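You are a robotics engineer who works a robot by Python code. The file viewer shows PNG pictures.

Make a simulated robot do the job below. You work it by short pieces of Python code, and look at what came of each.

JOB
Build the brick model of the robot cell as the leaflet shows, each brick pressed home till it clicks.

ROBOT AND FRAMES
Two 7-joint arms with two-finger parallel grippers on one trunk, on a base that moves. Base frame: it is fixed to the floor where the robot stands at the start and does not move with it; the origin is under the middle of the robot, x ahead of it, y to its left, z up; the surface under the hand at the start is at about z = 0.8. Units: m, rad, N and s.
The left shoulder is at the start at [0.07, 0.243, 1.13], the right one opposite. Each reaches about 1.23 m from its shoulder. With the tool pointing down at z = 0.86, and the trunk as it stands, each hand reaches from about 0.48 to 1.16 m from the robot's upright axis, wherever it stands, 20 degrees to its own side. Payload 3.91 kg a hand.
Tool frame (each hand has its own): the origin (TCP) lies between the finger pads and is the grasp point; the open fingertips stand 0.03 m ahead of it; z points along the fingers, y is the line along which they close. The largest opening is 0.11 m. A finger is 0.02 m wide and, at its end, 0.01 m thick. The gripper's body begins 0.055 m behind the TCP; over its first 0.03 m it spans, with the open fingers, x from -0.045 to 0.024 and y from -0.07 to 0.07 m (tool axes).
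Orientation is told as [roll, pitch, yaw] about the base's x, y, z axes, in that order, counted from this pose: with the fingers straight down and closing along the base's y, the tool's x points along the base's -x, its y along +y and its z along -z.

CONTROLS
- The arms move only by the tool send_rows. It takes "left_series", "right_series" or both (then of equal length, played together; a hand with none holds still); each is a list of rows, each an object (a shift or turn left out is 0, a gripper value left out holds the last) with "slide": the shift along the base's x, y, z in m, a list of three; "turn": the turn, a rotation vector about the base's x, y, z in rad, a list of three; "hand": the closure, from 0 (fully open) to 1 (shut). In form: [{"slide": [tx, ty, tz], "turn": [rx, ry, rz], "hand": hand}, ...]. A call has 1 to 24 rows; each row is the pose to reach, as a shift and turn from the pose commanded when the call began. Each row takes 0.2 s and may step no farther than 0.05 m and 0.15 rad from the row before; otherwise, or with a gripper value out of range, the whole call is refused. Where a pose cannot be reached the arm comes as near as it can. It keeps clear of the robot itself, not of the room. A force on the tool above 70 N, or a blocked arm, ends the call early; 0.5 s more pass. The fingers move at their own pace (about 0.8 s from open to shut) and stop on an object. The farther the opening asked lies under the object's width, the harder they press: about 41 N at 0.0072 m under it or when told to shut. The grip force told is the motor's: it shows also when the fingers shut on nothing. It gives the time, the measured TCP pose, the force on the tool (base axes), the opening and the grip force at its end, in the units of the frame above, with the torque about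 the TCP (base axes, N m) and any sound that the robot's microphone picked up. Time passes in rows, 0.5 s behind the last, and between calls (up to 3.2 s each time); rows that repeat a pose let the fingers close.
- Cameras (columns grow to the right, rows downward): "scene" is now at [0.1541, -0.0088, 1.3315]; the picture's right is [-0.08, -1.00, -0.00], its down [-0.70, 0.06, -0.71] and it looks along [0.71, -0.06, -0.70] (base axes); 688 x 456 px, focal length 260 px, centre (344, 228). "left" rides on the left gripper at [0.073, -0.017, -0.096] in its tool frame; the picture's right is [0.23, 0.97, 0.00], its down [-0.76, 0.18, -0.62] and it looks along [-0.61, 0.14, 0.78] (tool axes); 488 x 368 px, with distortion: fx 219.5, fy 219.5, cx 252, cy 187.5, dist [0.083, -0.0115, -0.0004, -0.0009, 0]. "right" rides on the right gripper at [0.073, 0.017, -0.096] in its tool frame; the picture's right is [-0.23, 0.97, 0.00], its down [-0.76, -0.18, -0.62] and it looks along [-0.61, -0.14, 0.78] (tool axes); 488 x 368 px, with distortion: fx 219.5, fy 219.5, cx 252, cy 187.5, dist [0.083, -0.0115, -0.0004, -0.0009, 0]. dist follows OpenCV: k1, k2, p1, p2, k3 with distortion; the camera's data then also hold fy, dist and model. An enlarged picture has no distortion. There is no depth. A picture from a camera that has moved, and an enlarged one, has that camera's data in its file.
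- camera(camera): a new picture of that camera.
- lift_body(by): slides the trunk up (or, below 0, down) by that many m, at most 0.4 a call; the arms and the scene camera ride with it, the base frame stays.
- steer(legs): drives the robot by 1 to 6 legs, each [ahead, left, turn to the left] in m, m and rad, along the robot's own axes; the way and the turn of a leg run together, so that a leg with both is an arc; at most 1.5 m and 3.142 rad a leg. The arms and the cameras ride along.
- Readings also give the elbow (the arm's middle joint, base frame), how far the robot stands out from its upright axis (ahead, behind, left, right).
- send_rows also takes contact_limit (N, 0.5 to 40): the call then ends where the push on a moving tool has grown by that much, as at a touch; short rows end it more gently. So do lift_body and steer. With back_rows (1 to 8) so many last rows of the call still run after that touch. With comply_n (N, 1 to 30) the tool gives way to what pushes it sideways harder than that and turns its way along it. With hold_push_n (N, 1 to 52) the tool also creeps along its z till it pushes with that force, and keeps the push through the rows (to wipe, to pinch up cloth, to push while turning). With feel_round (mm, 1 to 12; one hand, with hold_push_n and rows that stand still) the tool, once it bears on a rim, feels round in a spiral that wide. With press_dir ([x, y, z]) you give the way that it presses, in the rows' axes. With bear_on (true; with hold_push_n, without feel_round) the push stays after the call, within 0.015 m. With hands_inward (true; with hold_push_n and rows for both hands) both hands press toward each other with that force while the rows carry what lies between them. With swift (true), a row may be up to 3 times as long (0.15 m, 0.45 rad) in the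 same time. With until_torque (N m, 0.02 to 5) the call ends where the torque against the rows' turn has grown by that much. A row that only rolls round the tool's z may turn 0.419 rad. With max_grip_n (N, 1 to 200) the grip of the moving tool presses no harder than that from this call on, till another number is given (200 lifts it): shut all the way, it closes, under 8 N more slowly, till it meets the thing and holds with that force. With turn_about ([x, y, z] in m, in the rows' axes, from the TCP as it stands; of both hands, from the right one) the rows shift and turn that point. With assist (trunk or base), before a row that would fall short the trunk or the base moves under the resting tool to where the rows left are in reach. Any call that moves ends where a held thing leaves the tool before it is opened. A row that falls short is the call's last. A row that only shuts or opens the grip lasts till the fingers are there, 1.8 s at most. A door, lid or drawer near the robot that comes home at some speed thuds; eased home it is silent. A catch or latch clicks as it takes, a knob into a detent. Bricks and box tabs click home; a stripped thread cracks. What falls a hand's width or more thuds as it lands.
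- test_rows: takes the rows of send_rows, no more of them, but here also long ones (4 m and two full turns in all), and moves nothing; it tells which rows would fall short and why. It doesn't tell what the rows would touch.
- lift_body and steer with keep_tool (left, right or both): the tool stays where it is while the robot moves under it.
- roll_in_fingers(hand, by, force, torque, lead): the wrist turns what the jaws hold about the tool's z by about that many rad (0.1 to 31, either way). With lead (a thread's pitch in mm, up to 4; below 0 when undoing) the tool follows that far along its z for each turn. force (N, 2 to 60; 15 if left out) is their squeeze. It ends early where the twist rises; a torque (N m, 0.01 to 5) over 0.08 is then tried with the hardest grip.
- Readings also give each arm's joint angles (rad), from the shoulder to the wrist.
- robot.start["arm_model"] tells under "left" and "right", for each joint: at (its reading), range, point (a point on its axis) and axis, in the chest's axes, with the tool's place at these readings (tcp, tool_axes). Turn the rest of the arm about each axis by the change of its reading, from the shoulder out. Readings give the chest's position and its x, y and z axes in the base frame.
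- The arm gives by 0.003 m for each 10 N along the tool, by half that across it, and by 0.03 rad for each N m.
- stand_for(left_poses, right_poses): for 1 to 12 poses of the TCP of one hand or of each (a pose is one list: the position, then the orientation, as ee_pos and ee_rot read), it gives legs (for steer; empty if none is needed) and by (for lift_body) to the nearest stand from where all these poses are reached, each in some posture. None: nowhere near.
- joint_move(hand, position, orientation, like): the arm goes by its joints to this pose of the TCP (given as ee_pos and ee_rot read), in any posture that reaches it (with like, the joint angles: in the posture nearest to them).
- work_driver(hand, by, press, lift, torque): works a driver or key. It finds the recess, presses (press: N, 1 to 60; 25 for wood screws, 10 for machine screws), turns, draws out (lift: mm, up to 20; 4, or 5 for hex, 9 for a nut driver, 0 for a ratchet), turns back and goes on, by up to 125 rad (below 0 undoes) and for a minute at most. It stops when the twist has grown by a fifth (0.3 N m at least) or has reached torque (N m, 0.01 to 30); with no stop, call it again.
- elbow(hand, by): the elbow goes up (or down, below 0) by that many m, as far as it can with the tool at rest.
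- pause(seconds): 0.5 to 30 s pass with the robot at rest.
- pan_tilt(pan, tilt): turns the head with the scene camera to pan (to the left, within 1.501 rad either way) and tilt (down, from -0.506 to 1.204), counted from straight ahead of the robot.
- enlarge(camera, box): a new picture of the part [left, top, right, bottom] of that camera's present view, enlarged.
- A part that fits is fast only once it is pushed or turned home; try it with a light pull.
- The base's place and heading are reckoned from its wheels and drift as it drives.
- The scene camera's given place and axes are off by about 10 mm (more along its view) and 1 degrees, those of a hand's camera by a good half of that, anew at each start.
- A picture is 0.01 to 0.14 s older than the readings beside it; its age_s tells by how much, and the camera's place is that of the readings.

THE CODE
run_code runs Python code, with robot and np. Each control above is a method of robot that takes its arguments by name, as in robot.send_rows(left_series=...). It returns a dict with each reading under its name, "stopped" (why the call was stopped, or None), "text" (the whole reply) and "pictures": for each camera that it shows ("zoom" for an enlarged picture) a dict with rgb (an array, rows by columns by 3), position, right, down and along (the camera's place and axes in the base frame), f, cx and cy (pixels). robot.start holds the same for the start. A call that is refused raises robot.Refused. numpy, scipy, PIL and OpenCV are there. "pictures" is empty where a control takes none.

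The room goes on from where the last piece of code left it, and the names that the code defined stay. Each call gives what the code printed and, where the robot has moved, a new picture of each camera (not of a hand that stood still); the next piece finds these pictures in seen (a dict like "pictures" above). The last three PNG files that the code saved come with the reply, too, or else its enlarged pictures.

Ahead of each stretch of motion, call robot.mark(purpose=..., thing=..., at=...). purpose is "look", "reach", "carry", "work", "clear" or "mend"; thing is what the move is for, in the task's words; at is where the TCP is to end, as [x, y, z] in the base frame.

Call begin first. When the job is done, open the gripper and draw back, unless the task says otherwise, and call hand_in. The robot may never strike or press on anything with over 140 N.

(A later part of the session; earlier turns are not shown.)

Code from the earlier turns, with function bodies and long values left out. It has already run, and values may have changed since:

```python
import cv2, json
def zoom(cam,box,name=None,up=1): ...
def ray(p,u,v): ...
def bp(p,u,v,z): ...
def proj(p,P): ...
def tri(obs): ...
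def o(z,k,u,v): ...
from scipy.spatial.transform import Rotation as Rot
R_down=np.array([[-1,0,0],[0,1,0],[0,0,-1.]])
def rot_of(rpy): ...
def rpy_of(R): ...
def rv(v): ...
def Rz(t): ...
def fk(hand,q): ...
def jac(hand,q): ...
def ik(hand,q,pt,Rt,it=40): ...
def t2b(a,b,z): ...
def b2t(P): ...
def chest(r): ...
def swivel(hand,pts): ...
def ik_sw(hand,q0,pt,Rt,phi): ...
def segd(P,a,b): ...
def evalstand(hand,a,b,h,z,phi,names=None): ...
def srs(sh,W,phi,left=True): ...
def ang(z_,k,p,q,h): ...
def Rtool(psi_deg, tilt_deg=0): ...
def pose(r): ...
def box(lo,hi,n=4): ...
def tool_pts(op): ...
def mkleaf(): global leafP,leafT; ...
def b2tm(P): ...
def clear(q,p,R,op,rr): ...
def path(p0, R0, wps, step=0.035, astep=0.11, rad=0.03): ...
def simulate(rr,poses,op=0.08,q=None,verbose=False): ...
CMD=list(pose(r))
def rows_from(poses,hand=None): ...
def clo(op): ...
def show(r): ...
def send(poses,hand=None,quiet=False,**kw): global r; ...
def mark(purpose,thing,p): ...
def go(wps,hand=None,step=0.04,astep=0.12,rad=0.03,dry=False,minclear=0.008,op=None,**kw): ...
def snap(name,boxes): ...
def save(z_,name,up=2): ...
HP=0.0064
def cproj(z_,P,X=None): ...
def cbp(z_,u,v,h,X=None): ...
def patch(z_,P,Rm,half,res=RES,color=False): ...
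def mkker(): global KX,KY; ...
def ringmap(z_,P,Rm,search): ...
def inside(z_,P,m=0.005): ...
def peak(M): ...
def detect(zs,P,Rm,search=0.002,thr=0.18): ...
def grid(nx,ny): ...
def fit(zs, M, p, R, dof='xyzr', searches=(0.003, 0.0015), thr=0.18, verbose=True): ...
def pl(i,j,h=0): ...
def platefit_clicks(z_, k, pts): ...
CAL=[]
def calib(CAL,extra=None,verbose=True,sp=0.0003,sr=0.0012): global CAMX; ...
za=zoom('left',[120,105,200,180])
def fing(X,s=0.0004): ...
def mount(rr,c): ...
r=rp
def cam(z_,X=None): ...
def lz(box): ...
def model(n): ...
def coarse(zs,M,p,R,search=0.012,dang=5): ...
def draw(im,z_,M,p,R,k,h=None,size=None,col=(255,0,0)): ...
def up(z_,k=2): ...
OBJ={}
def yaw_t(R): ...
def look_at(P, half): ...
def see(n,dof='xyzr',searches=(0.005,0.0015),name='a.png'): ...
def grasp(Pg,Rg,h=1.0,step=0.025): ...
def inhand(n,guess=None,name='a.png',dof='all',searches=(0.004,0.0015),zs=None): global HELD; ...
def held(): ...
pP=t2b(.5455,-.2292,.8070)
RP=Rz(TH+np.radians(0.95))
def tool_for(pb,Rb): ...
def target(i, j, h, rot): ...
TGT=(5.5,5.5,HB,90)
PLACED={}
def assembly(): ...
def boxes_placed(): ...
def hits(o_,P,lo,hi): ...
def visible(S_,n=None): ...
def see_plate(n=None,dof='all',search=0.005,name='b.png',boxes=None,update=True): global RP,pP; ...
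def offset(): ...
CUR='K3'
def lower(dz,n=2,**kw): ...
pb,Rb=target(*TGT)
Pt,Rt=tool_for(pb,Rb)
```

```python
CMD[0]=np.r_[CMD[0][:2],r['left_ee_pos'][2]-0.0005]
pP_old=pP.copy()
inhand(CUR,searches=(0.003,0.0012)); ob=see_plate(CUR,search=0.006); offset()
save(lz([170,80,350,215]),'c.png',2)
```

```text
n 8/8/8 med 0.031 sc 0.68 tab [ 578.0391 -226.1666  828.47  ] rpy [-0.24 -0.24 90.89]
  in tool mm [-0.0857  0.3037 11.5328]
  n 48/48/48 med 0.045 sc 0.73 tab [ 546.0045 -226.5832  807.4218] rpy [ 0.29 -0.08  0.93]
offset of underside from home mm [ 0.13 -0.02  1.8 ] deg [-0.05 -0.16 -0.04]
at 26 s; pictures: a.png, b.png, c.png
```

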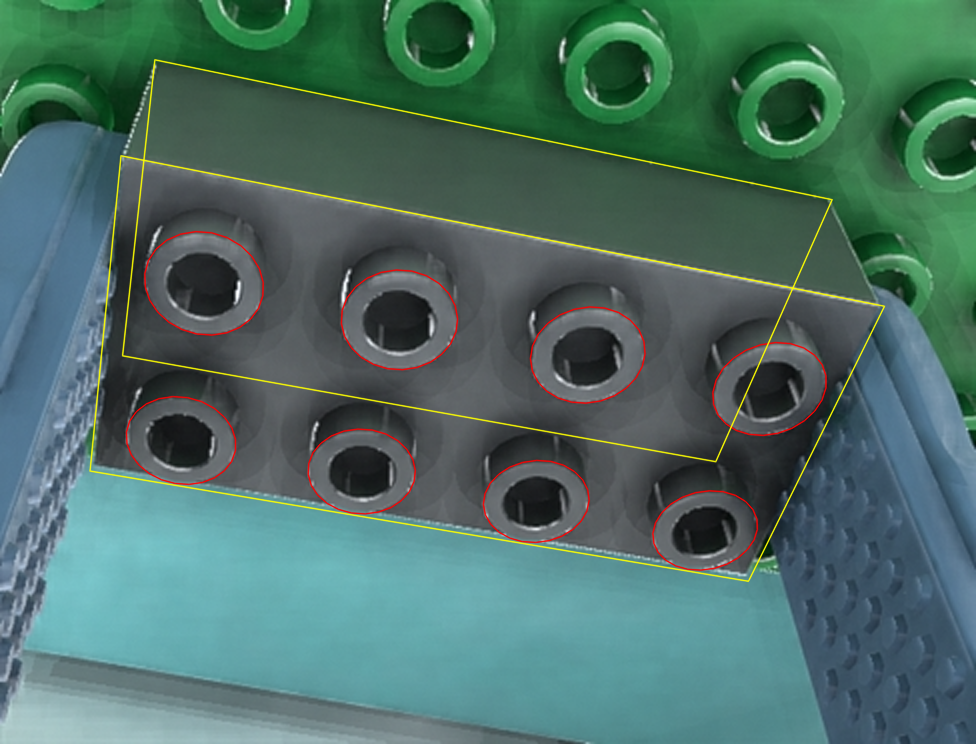

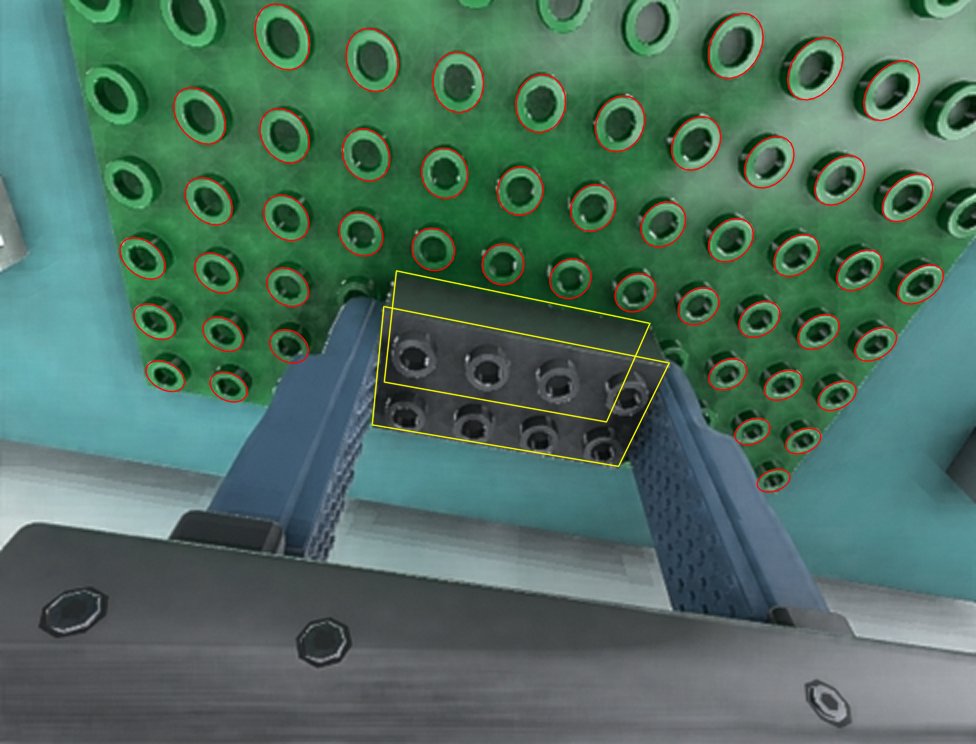

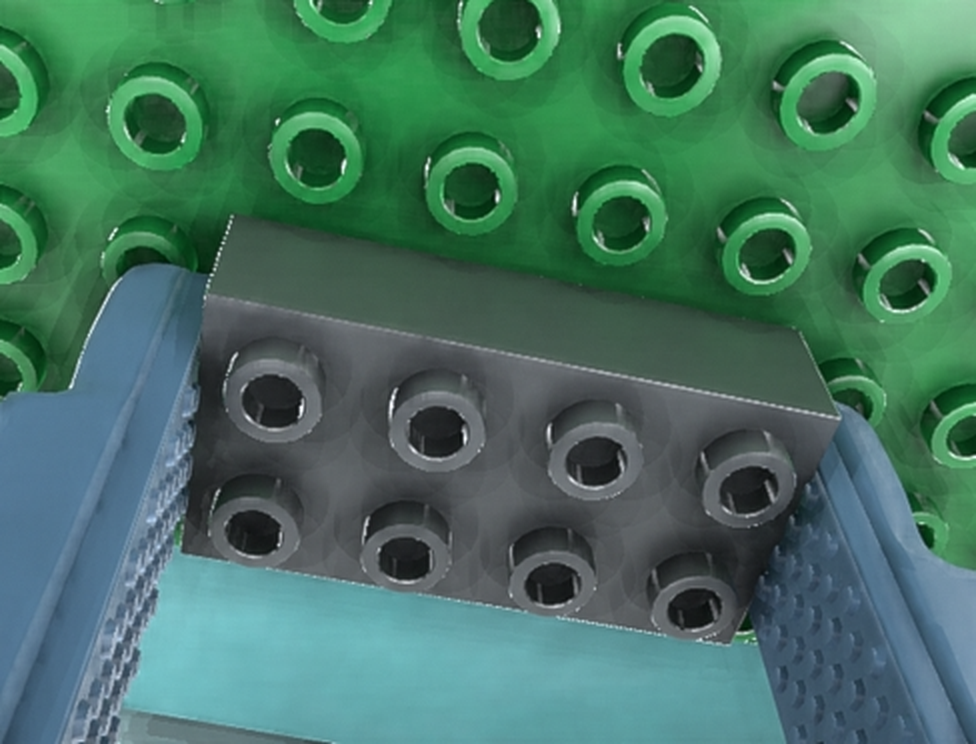

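```python
send([(CMD[0].copy(),CMD[1].copy())]*5,hold_push_n=42)
```

```text
t 26.9 stop None tab [ 0.5774 -0.2261  0.8398] rpy [ 0.06 -0.06  0.83] err mm [-0.7  0.3 -0.2] [-0.3  -0.46  0.04] 
  F [-3.9, 6.1, 40.3] T [-1.2, -0.45, -0.22] op 0.0626 gf 40.4 sw 24.0 chest z 1.4326 clear [0.171 0.229 0.019]
  > left_mean force: [-0.65, 3.23, 28.68]
  > left joints allow a turn about the tool's z of: [1.047, -4.712]
at 27 s; pictures: scene, right
```

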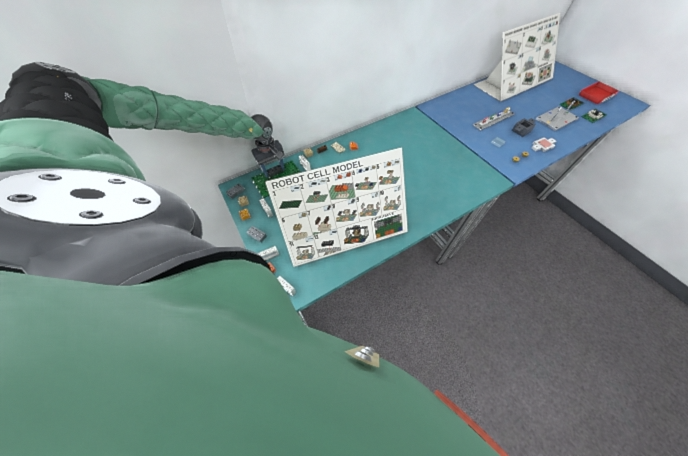

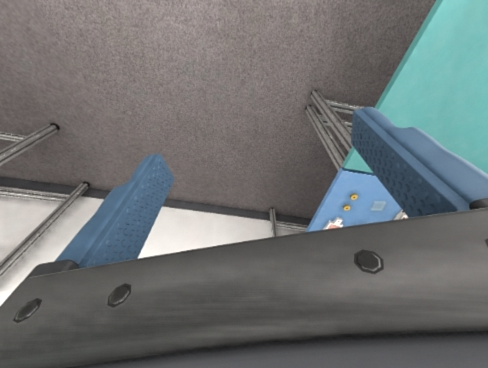

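```python
inhand(CUR,searches=(0.003,0.0012),name='x.jpg'); ob=see_plate(CUR,search=0.004,name='x.jpg'); offset()
z_=lz([160,100,240,161]);im=up(z_);
def drawf(im,z_,k=2,zt=.03):
    for sg in(-1,1):
        y=sg*r['left_opening']/2
        C=np.array([CMD[0]+CMD[1]@[x,yy,zz] for x,yy,zz in[(.0105,y,0),(.0105,y,zt),(.0105,y+sg*.01,zt)]])
        cv2.polylines(im,[(cproj(z_,C)*k).astype(np.int32)],False,(255,0,255),1)
drawf(im,z_);save(im,'a.png',1)
z_=lz([295,120,375,181]);im=up(z_);drawf(im,z_);save(im,'b.png',1)
```

```text
n 8/8/8 med 0.026 sc 0.69 tab [ 577.9856 -226.1792  828.5519] rpy [-0.2  -0.14 90.82]
  in tool mm [-0.0318  0.2926 11.4511]
  n 48/48/48 med 0.043 sc 0.73 tab [ 546.0242 -226.5626  807.7656] rpy [0.52 0.14 0.91]
offset of underside from home mm [ 0.05 -0.08  1.66] deg [-0.38 -0.34 -0.08]
at 27 s; pictures: a.png, b.png
```

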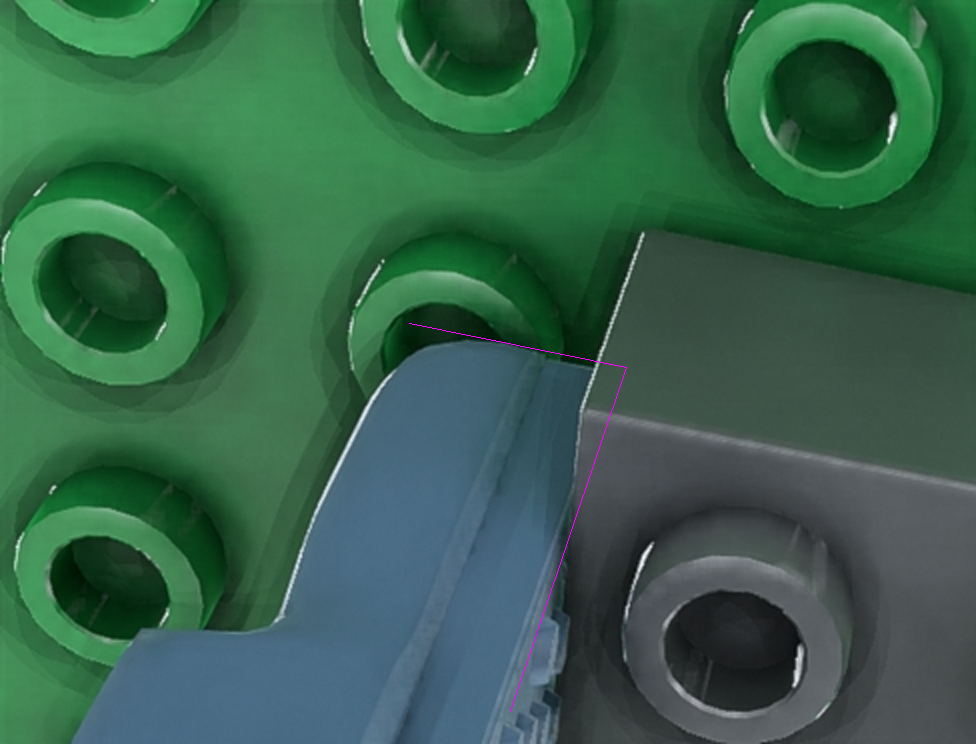

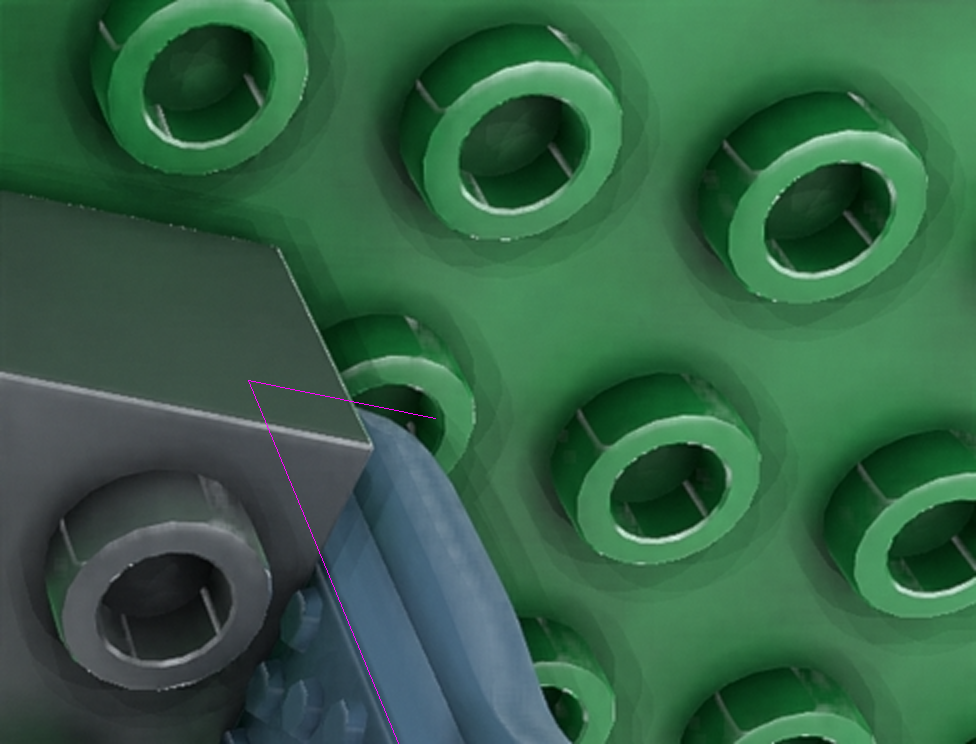

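```python
z_a=lz([160,100,240,161])
def tool_ray(z_,u,v):
    c,A=cam(z_);p,R=z_['T'];d=A@[(u-z_['cx'])/z_['f'],(v-z_['cy'])/z_['f'],1];return R.T@(c-p),R.T@d/np.linalg.norm(d)
def tri2(a,b):
    A=np.zeros((3,3));bb=np.zeros(3)
    for o_,d in(a,b): M=np.eye(3)-np.outer(d,d);A+=M;bb+=M@o_
    X=np.linalg.solve(A,bb);return X*1e3,np.linalg.norm(np.cross(X-a[0],a[1]))*1e3
dy=(0.1101-0.0626)/2
for pa,pb_ in[((520,152),(545,352)),((210,355),(283,620))]:
    o1,d1=tool_ray(za,pa[0]/2,pa[1]/2);o2,d2=tool_ray(z_a,pb_[0]/2,pb_[1]/2)
    print(tri2((o1,d1),(o2-[0,dy,0],d2)))
save(np.hstack([up(za,3)[150:650,250:950],up(z_a,3)[450:950,300:1000]]),'a.png',1)
rp=robot.pause(seconds=0.5);r=rp;show(r)
```

```text
(array([  6.7217, -59.7797,  37.4687]), np.float64(0.023867480409600808))
(array([  7.64  , -65.3982,   7.9526]), np.float64(0.10124781704394105))
t 27.4 stop None tab [ 0.5774 -0.2261  0.8398] rpy [ 0.06 -0.06  0.83] err mm [-0.7  0.3 -0.2] [-0.3  -0.46  0.04] 
  F [-4.0, 5.5, 42.9] T [1.16, 0.51, 0.14] op 0.0626 gf 40.6 sw 24.0 chest z 1.4324 clear [0.171 0.229 0.019]
  > left_mean force: [-4.89, 5.88, 42.37]
at 27 s; pictures: scene, a.png
```

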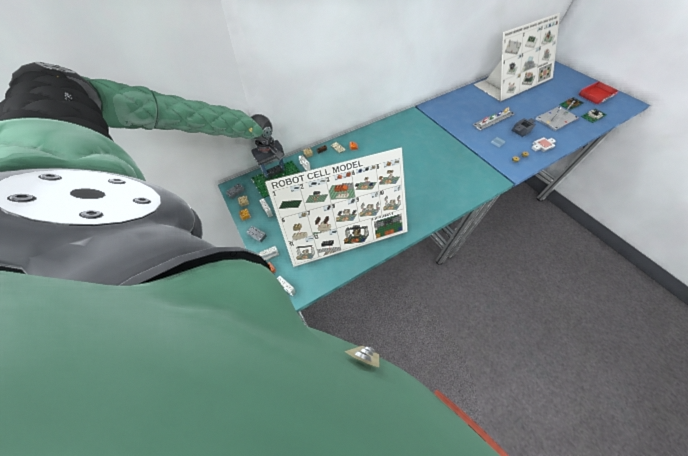

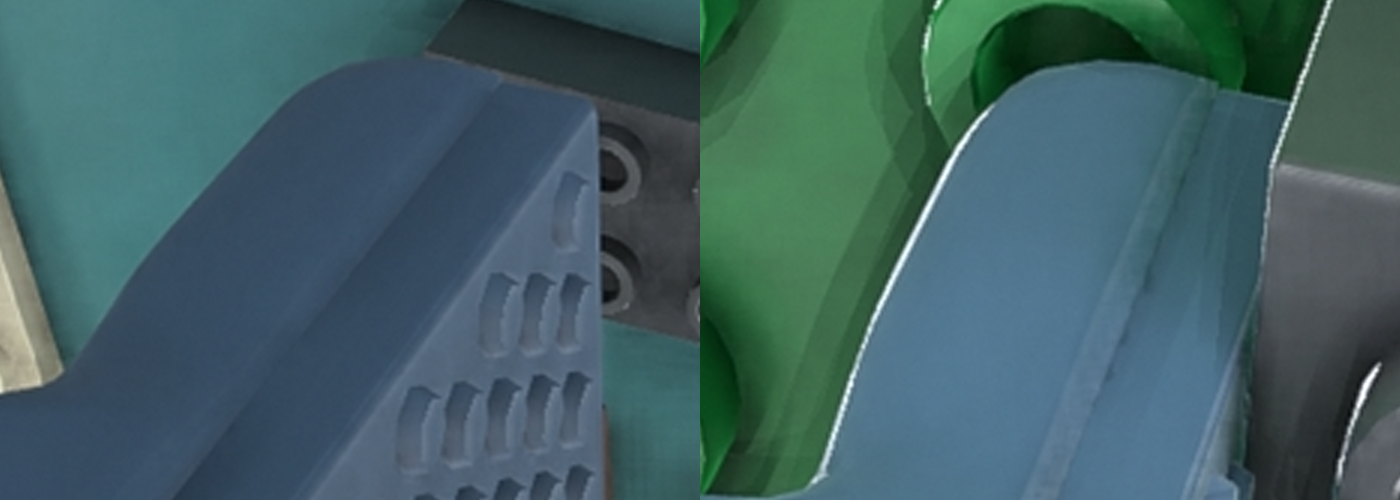

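```python
CMD[0]=CMD[0]-[0,0,0.0126]
p0,R0=CMD[0].copy(),CMD[1].copy()
mark('mend','black 2x4 brick',p0+[0,0,.0166])
send([(p0+[0,0,d],R0) for d in(.007,.0122,.0122,.0122,.0166,.0166,.0166)],[None,None,clo(.070),None,None,None,1.0])
p,R=target(*TGT)
inhand(CUR,guess=(p+[0,0,.0017],R),searches=(0.005,0.0012),name='a.png'); ob=see_plate(CUR,search=0.004,name='x.jpg'); offset()
```

```text
t 28.6 stop stopped in row 3 (left hand): the force on the tool passed its limit at 123 N (the readings are from after the stop); the commanded pose is now the measured one tab [ 0.5768 -0.2263  0.8399] rpy [0.06 0.06 0.77] err mm [-1.2 -0.2 -4.1] [-0.35 -0.35 -0.02] 
  F [0.2, -0.8, 0.5] T [-0.01, -0.03, 0.02] op 0.0708 gf 0.3 sw 23.0 chest z 1.4298 clear [0.173 0.229 0.019]
  > left joints allow a turn about the tool's z of: [1.047, -4.712]
  > stops so far: 1, the hardest at 123 N
  > stopped in row 3 (left hand): the force on the tool passed its limit at 123 N (the readings are from after the stop); the commanded pose is now the measured one
  n 8/8/8 med 0.013 sc 0.67 tab [ 579.1104 -229.1897  832.5524] rpy [-0.2  -0.07 91.37]
  in tool mm [-1.1147 -2.7331 11.4189]
  n 45/45/46 med 0.041 sc 0.73 tab [ 547.2404 -229.9294  811.6325] rpy [0.54 0.02 1.5 ]
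offset of underside from home mm [-0.04 -0.09  1.73] deg [-0.47 -0.21 -0.13]
at 29 s; hardest force stop 123 N; pictures: scene, right, left, a.png
```

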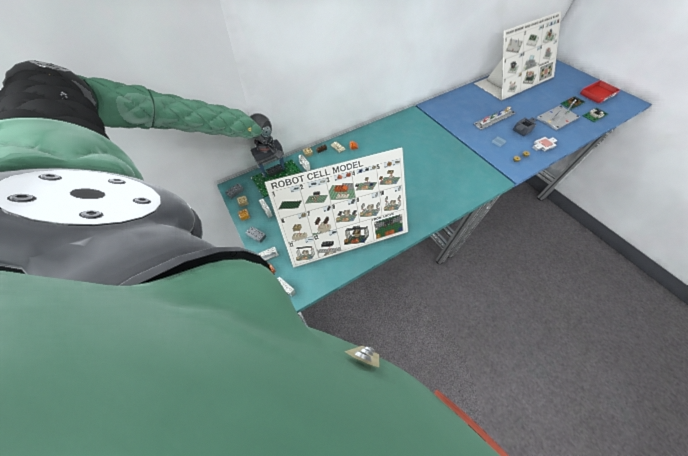

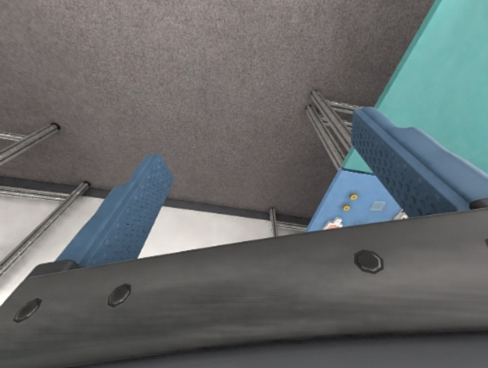

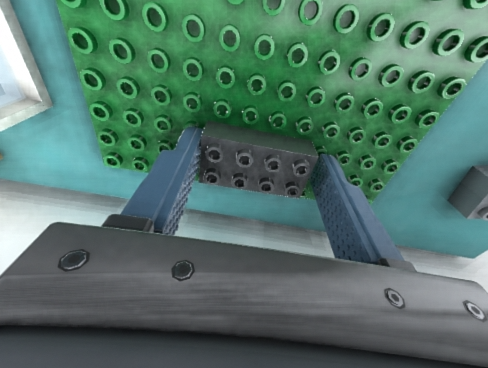

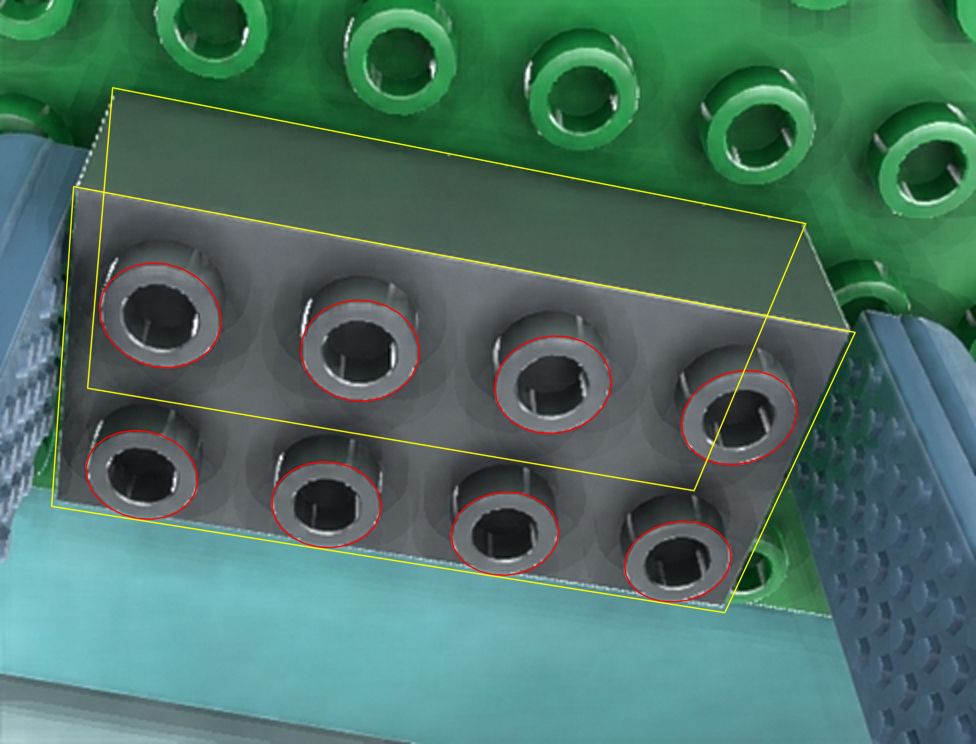

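```python
def resync(p=None,R=None):
    # keep all things fixed in the tool frame while the commanded pose is re-read
    global pP,RP
    p1,R1=pose(r); p1=p1 if p is None else p; R1=R1 if R is None else R
    D=R1@CMD[1].T; pP=p1+D@(pP-CMD[0]); RP=D@RP; CMD[0],CMD[1]=p1.copy(),R1.copy()
resync()
pb,Rb=held()
Rn=RP@R_down      # tool square to the plate
Pn=pb+RP@[0,0,-0.0]+Rn@[0,0.0003,0]*-1+[0,0,0.0114+0.0045]
print((Pn-CMD[0])*1e3,np.degrees(Rot.from_matrix(Rn@CMD[1].T).as_rotvec()))
send([(np.r_[CMD[0][:2],Pn[2]],CMD[1]),(Pn,Rn),(Pn,Rn)])
inhand(CUR,guess=(pb,Rb),searches=(0.004,0.0012),name='x.jpg'); ob=see_plate(CUR,search=0.004,name='x.jpg'); offset()
```

```text
[ 2.1488 -2.3955  4.4768] [ 0.1116 -0.2034  0.7091]
t 29.3 stop None tab [ 0.5787 -0.2287  0.8462] rpy [-0.11 -0.17  1.63] err mm [0.5 0.9 1.8] [-0.18 -0.08  0.15] 
  F [-0.2, 0.0, -0.9] T [0.0, -0.02, -0.02] op 0.0708 gf 0.0 sw 23.0 chest z 1.4301 clear [0.174 0.228 0.018]
  > left joints allow a turn about the tool's z of: [1.047, -4.712]
  > stops so far: 1, the hardest at 123 N
  n 8/8/8 med 0.032 sc 0.68 tab [ 578.0816 -228.9097  827.6549] rpy [-0.53  0.08 91.43]
  in tool mm [-0.0967  0.4078 16.7229]
  n 46/46/46 med 0.043 sc 0.73 tab [ 546.2123 -229.7501  806.7024] rpy [ 0.23 -0.21  1.48]
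offset of underside from home mm [ 0.08 -0.02  1.64] deg [-0.31 -0.32 -0.05]
at 29 s; pictures: scene, left, 117_zoom.png, 118_zoom.png, 119_zoom.png
```

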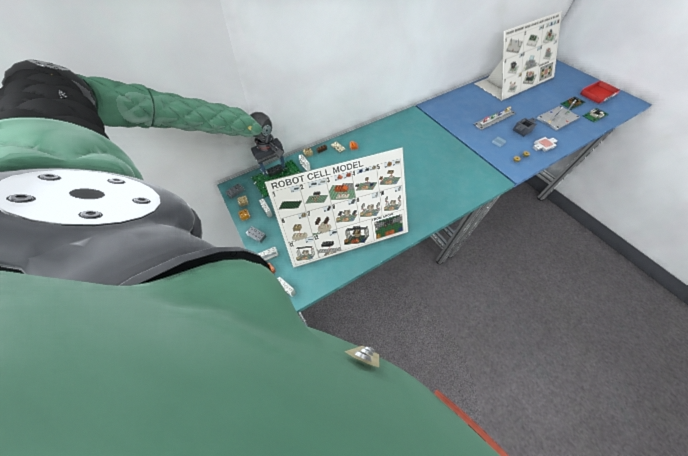

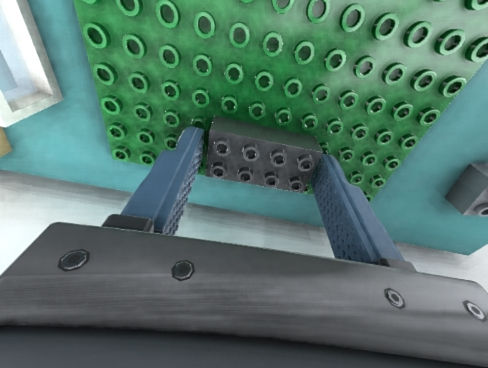

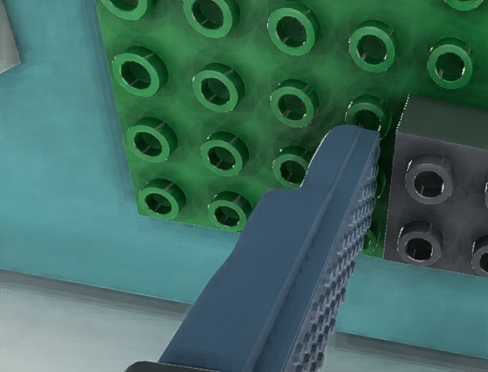

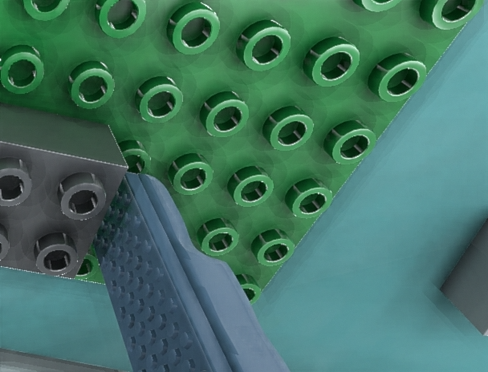

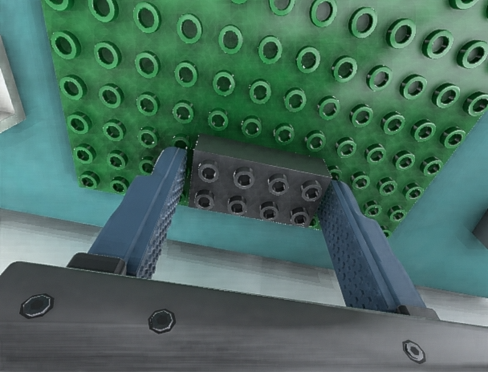

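```python
def press(limit=30,xy=None,R=None,gap=0.002):
    p0=CMD[0].copy();R=CMD[1].copy() if R is None else R;xy=p0[:2] if xy is None else xy
    D=gap+limit*0.0003+0.004;n=int(np.ceil(D/0.0035))
    send([(np.r_[xy,p0[2]-D*k/n],R) for k in range(1,n+1)],contact_limit=limit)
    if r['stopped']: CMD[0]=np.r_[xy,r['left_ee_pos'][2]-0.0005]
    return r
mark('work','black 2x4 brick',CMD[0]-[0,0,.0017])
send([(CMD[0].copy(),CMD[1].copy())],1.0)
press(30)
inhand(CUR,searches=(0.004,0.0012),name='a.png'); ob=see_plate(CUR,search=0.004,name='x.jpg'); offset()
```

```text
t 30.4 stop None tab [ 0.5785 -0.2278  0.8459] rpy [-0.11 -0.06  1.63] err mm [-0.   1.6  1.5] [-0.23  0.03  0.15] 
  F [0.3, -0.2, 0.1] T [0.0, -0.06, 0.0] op 0.0621 gf 41.1 sw 23.0 chest z 1.4301 clear [0.174 0.228 0.019]
  > left_mean force: [0.0, -0.05, -0.11]
  > left joints allow a turn about the tool's z of: [1.047, -4.712]
  > stops so far: 1, the hardest at 123 N
t 32.2 stop stopped in row 5 (left hand): the force on the tool changed by as much as was asked; the commanded pose now lies on the row's line, as far along as the tool got tab [ 0.5788 -0.2294  0.8439] rpy [ 0.11 -0.11  1.69] err mm [ 0.9  0.3 14.5] [0.01 0.07 0.21] 
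  F [2.3, -0.5, 5.3] T [-0.01, 0.01, -0.01] op 0.0621 gf 41.2 sw 23.0 chest z 1.4305 clear [0.174 0.23  0.018]
  > left joints allow a turn about the tool's z of: [1.047, -4.712]
  > heard: click
  > stops so far: 1, the hardest at 123 N
  > stopped in row 5 (left hand): the force on the tool changed by as much as was asked; the commanded pose now lies on the row's line, as far along as the tool got
  n 8/8/8 med 0.023 sc 0.71 tab [ 577.9813 -229.1114  826.5751] rpy [-0.31  0.06 91.38]
  in tool mm [ 0.0091  0.2086 16.8253]
  n 49/49/49 med 0.050 sc 0.73 tab [ 546.0848 -229.8308  807.154 ] rpy [ 0.   -0.25  1.43]
offset of underside from home mm [ 0.01 -0.1   0.08] deg [-0.06 -0.06 -0.05]
at 32 s; pictures: scene, left, a.png
```

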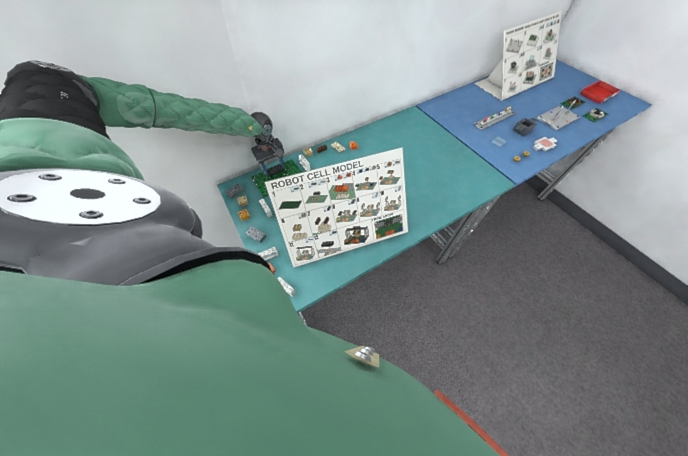

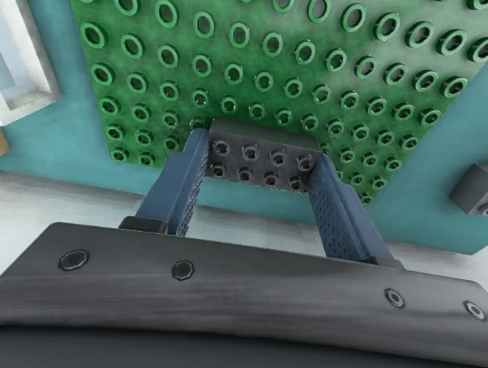

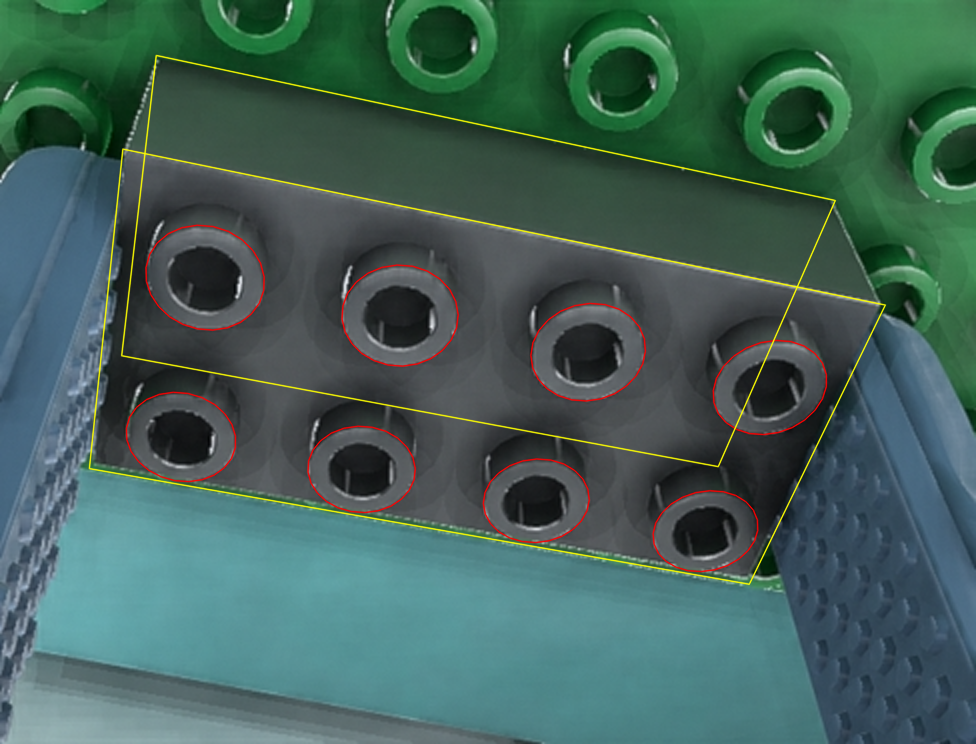

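```python
FT=0.0323
PLACED['K3']=TGT
def release(extra=0.008):
    # unload, then open a little
    f=r['left_force'][2]; p=CMD[0]+[0,0,max(0,f)*0.0003]; R=CMD[1].copy(); h=clo(r['left_opening']+0.0015+extra)
    return [(p,R),(p,R)],[None,h]
def travel(wps,op,z_open,pre=None,step=0.04,rad=0.025,astep=0.13,minclear=0.006):
    poses,hands=pre if pre else ([],[])
    p0,R0=poses[-1] if poses else CMD
    pp=path(p0,R0,wps,step=step,astep=astep,rad=rad)
    q,o_=simulate(r,pp,op=max(op or 0,r['left_opening'])); print('sim',len(pp),{k:float(v) for k,v in o_.items()})
    assert min(o_['arm'],o_['grip'],o_['wall'])>=minclear,'too close'
    hs=[None]*len(pp)
    if op is not None:
        k=next((i for i,(p,R) in enumerate(pp) if p[2]>=z_open),len(pp)-1)
        k=min(k+1,len(pp)-1)
        hs[k:]=[clo(op)]*(len(pp)-k)
    send(poses+pp,hands+hs)
CUR='P4';p,R=OBJ[CUR];Rg=Rtool(yaw_t(R));Pg=np.r_[p[:2],p[2]+0.0263]
mark('clear','black 2x4 brick',CMD[0]+[0,0,.05])
ps,hs=release(); send(ps,hs,quiet=True)
mark('reach','tan 2x4 plate',Pg)
zc=0.905
travel([(np.r_[CMD[0][:2],zc],CMD[1]),(np.r_[Pg[:2],zc],Rg),(Pg+[0,0,.016],Rg)],0.044,0.875)
see(CUR);see('SL',name='b.png')
```

```text
sim 12 {'arm': 0.112, 'grip': 0.212, 'wall': 0.017, 'jl': 0.79, 'sw': 5.0, 'err': 0.0}
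t 35.8 stop None tab [ 0.5767 -0.5379  0.8492] rpy [-0.11  0.06  9.6 ] err mm [-0.2  0.4 -0.5] [-0.13 -0.01 -0.02] 
  F [0.3, -0.3, 1.0] T [-0.01, -0.03, 0.0] op 0.044 gf 0.0 sw 4.0 chest z 1.4318 clear [0.111 0.297 0.017]
  > left joints allow a turn about the tool's z of: [1.222, -4.712]
  > stops so far: 1, the hardest at 123 N
  n 8/8/8 med 0.035 sc 0.80 tab [ 575.7856 -536.4483  810.8051] rpy [0.  0.  9.7]
  n 2/2/2 med 0.000 sc 0.84 tab [ 540.4847 -599.6352  823.3207] rpy [  0.     0.   -22.33]
at 36 s; pictures: scene, left, a.png, b.png
```

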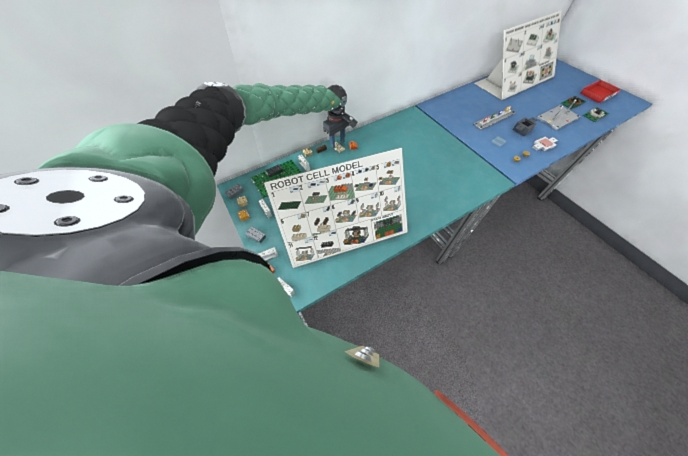

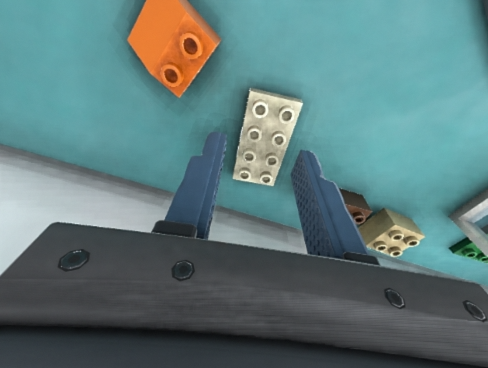

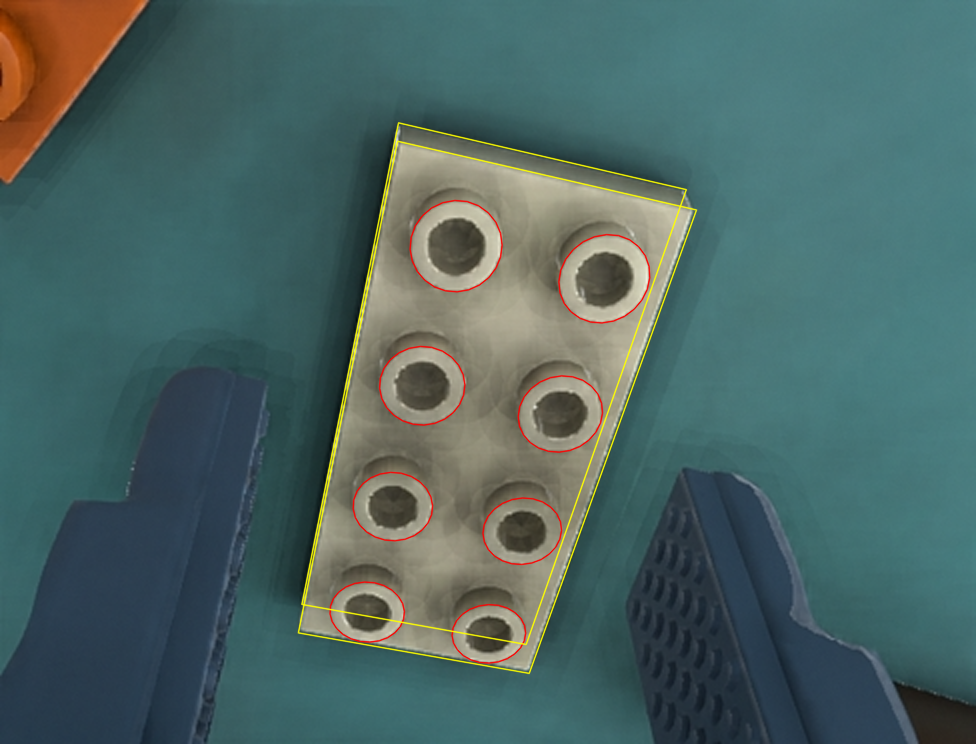

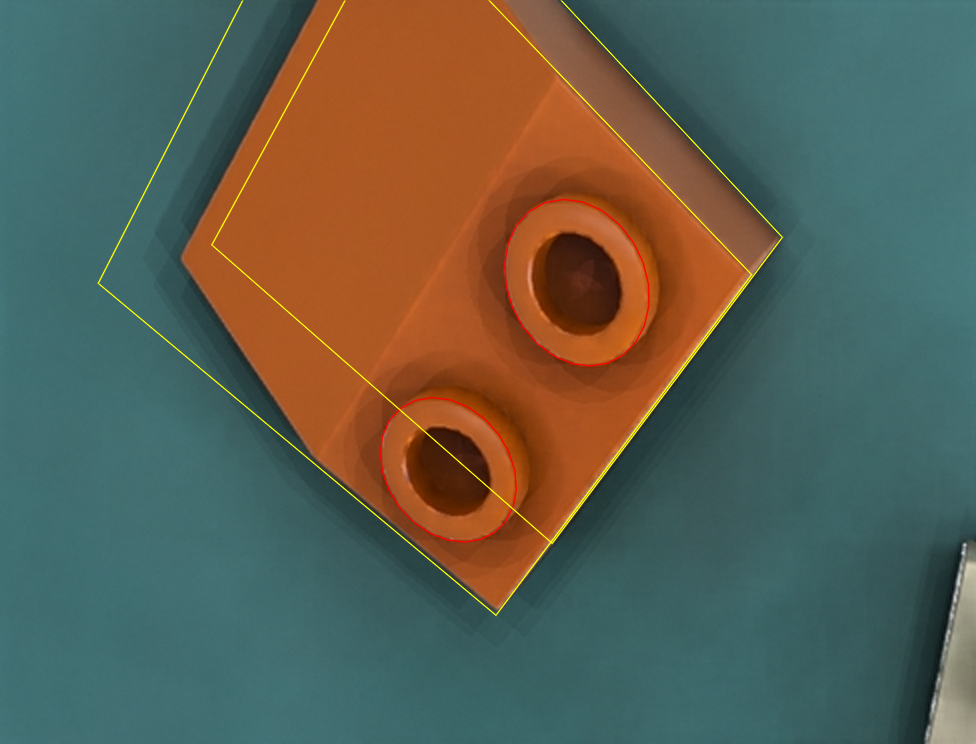

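```python
p,R=OBJ[CUR];Rg=Rtool(yaw_t(R));Pg=np.r_[p[:2],p[2]+0.0263]-Rg@[0,0.0003,0]
send([(np.r_[Pg[:2],Pg[2]+.004],Rg),(Pg,Rg)])
inhand(CUR,guess=OBJ[CUR],name='x.jpg');
```

```text
t 36.6 stop None tab [ 0.5741 -0.5378  0.8353] rpy [-0.11  0.06  9.6 ] err mm [-1.2 -1.6 -1.8] [-0.13 -0.01 -0.1 ] 
  F [-0.4, -1.5, 0.0] T [0.02, -0.01, 0.02] op 0.044 gf 0.0 sw 4.0 chest z 1.4318 clear [0.104 0.299 0.02 ]
  > left joints allow a turn about the tool's z of: [1.222, -4.712]
  > stops so far: 1, the hardest at 123 N
  n 8/8/8 med 0.015 sc 0.77 tab [ 576.3556 -536.2398  809.733 ] rpy [ 0.12 -0.47  9.72]
  in tool mm [-0.597   0.4094 27.3721]
at 37 s; pictures: scene, left, 136_zoom.png
```

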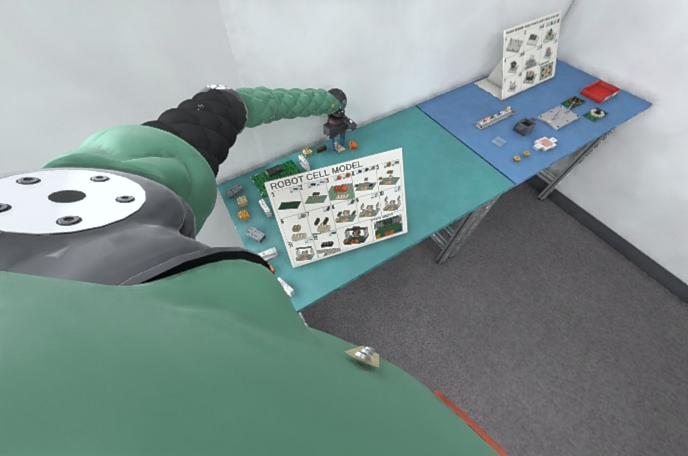

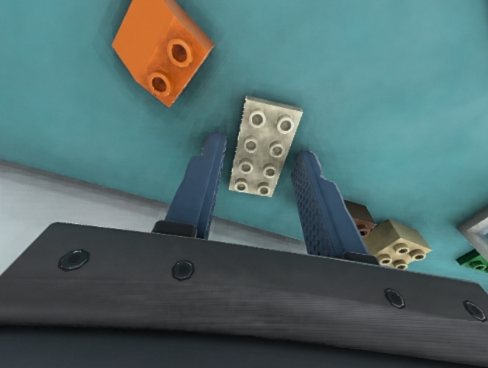

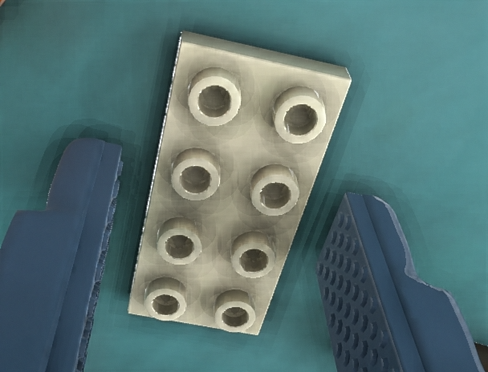

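```python
g=held()
send([(CMD[0]-[0,0,.0012],CMD[1].copy())],quiet=True)
inhand(CUR,guess=g,name='x.jpg',searches=(0.002,0.0012))
if 0.0257<HELD[0][2]<0.0267:
    send([(CMD[0].copy(),CMD[1].copy())],1.0)
    inhand(CUR,name='a.png',searches=(0.003,0.0012))
```

```text
n 8/8/8 med 0.020 sc 0.77 tab [ 576.3675 -536.182   808.5615] rpy [ 0.18 -0.53  9.75]
  in tool mm [-0.6185  0.4644 27.3436]
at 38 s; pictures: scene, 139_zoom.png
```

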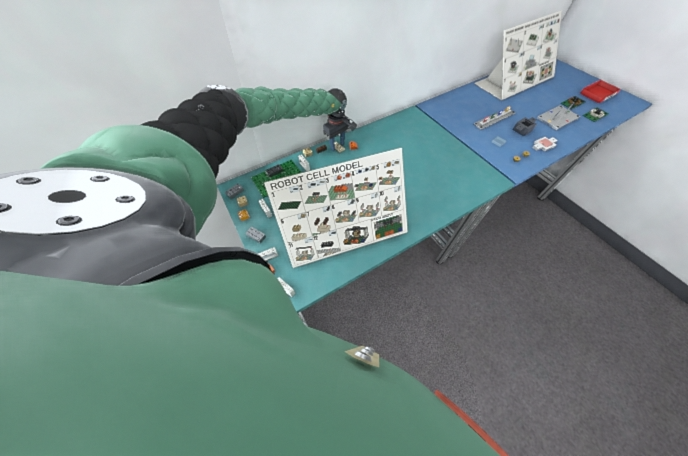

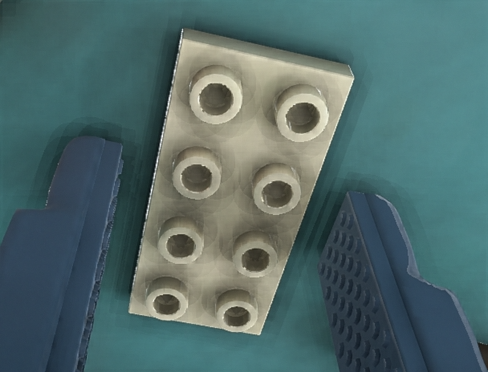

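```python
g=held()
send([(CMD[0]-[0,0,.0011],CMD[1].copy())])
inhand(CUR,guess=g,name='x.jpg',searches=(0.003,0.0012))
if 0.0256<HELD[0][2]<0.0267:
    send([(CMD[0].copy(),CMD[1].copy())],1.0)
    inhand(CUR,name='a.png',searches=(0.003,0.0012))
```

```text
t 37.9 stop None tab [ 0.5764 -0.5364  0.8344] rpy [-0.11  0.06  9.6 ] err mm [ 0.4  0.5 -0.4] [-0.13 -0.01 -0.1 ] 
  F [-0.2, -1.1, 1.2] T [0.03, 0.02, -0.04] op 0.044 gf 0.1 sw 4.0 chest z 1.4317 clear [0.102 0.301 0.018]
  > left joints allow a turn about the tool's z of: [1.222, -4.712]
  > stops so far: 1, the hardest at 123 N
  n 8/8/8 med 0.028 sc 0.78 tab [ 576.0051 -536.5958  808.3554] rpy [ 0.1  -0.34  9.76]
  in tool mm [-0.1915  0.1176 26.4496]
t 38.9 stop None tab [ 0.5765 -0.536   0.8344] rpy [-0.06  0.23 10.11] err mm [ 0.4  0.9 -0.4] [-0.17  0.17  0.41] 
  F [0.0, 0.4, 0.7] T [0.02, 0.01, 0.02] op 0.0307 gf 40.8 sw 4.0 chest z 1.4318 clear [0.102 0.302 0.017]
  > left_mean force: [0.41, 0.27, -0.15]
  > left joints allow a turn about the tool's z of: [1.222, -4.712]
  > stops so far: 1, the hardest at 123 N
  n 8/8/8 med 0.033 sc 0.75 tab [ 574.4616 -536.67    809.1067] rpy [ 0.17 -0.42  8.78]
  in tool mm [ 1.3424  0.3045 25.6984]
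at 39 s; pictures: scene, left, a.png
```

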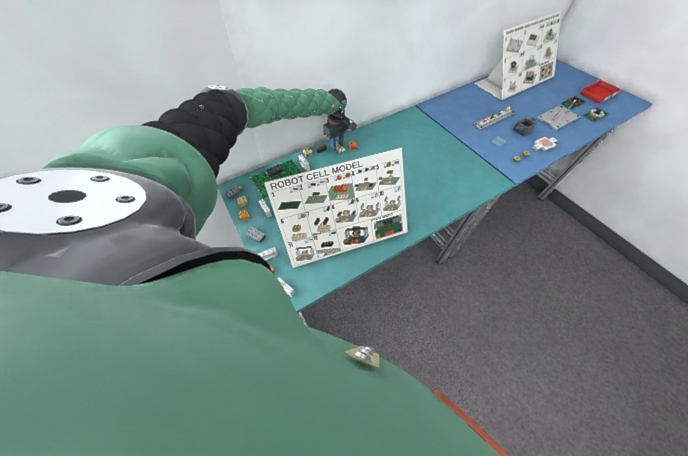

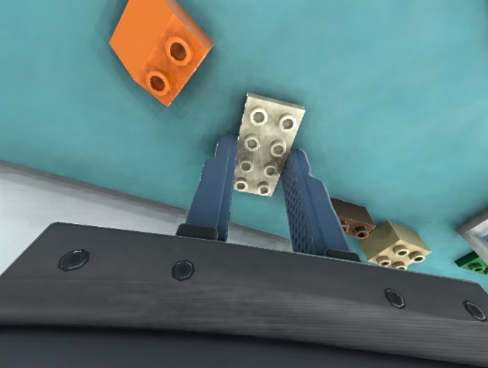

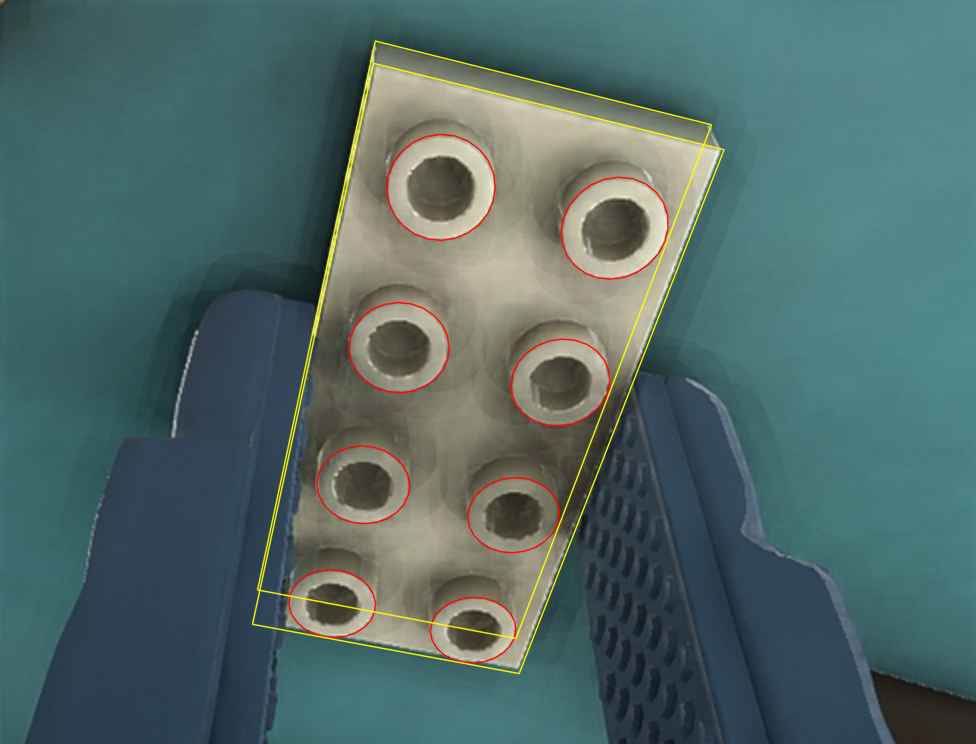

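```python
def carry(thing,zc=0.905,hover=0.013,via=(),rad=0.025,step=0.04,minclear=0.006):
    pb,Rb=target(*TGT);Pt,Rt=tool_for(pb,Rb)
    mark('carry',thing,Pt)
    travel([(np.r_[CMD[0][:2],zc],CMD[1])]+list(via)+[(np.r_[Pt[:2],max(zc,Pt[2]+hover+.02)],Rt),(Pt+[0,0,hover],Rt)],None,0,rad=rad,step=step,minclear=minclear)
def measure(search=0.006,a='x.jpg',b='b.png',dof='all',**kw):
    inhand(CUR,searches=(0.003,0.0012),name=a,dof=dof); ob=see_plate(CUR,search=search,name=b,**kw); offset(); return ob
TGT=(5.5,0.5,HP,90)
carry('tan 2x4 plate',zc=0.90)
ob=measure(a='a.png');CAL.append(ob)
```

```text
sim 15 {'arm': 0.116, 'grip': 0.175, 'wall': 0.018, 'jl': 0.79, 'sw': 22.0, 'err': 0.0}
t 43.0 stop None tab [ 0.4959 -0.2277  0.8507] rpy [-0.23  0.4  92.33] err mm [-2.7  0.8 -1.3] [-0.05  0.18 -0.01] 
  F [-0.1, 0.6, -0.4] T [0.01, 0.01, 0.01] op 0.0307 gf 41.0 sw 22.0 chest z 1.4313 clear [0.117 0.187 0.094]
  > left joints allow a turn about the tool's z of: [2.967, -2.967]
  > stops so far: 1, the hardest at 123 N
  n 8/8/8 med 0.018 sc 0.75 tab [ 498.1326 -231.1297  826.5139] rpy [-0.27  0.01 91.61]
  in tool mm [ 1.4472  0.2471 25.5295]
  n 40/41/41 med 0.056 sc 0.68 tab [ 547.3535 -231.7036  808.8341] rpy [ 0.04 -0.09  1.47]
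offset of underside from home mm [-1.13  1.84 11.35] deg [-0.05 -0.18  0.14]
at 43 s; pictures: scene, left, a.png, b.png
```

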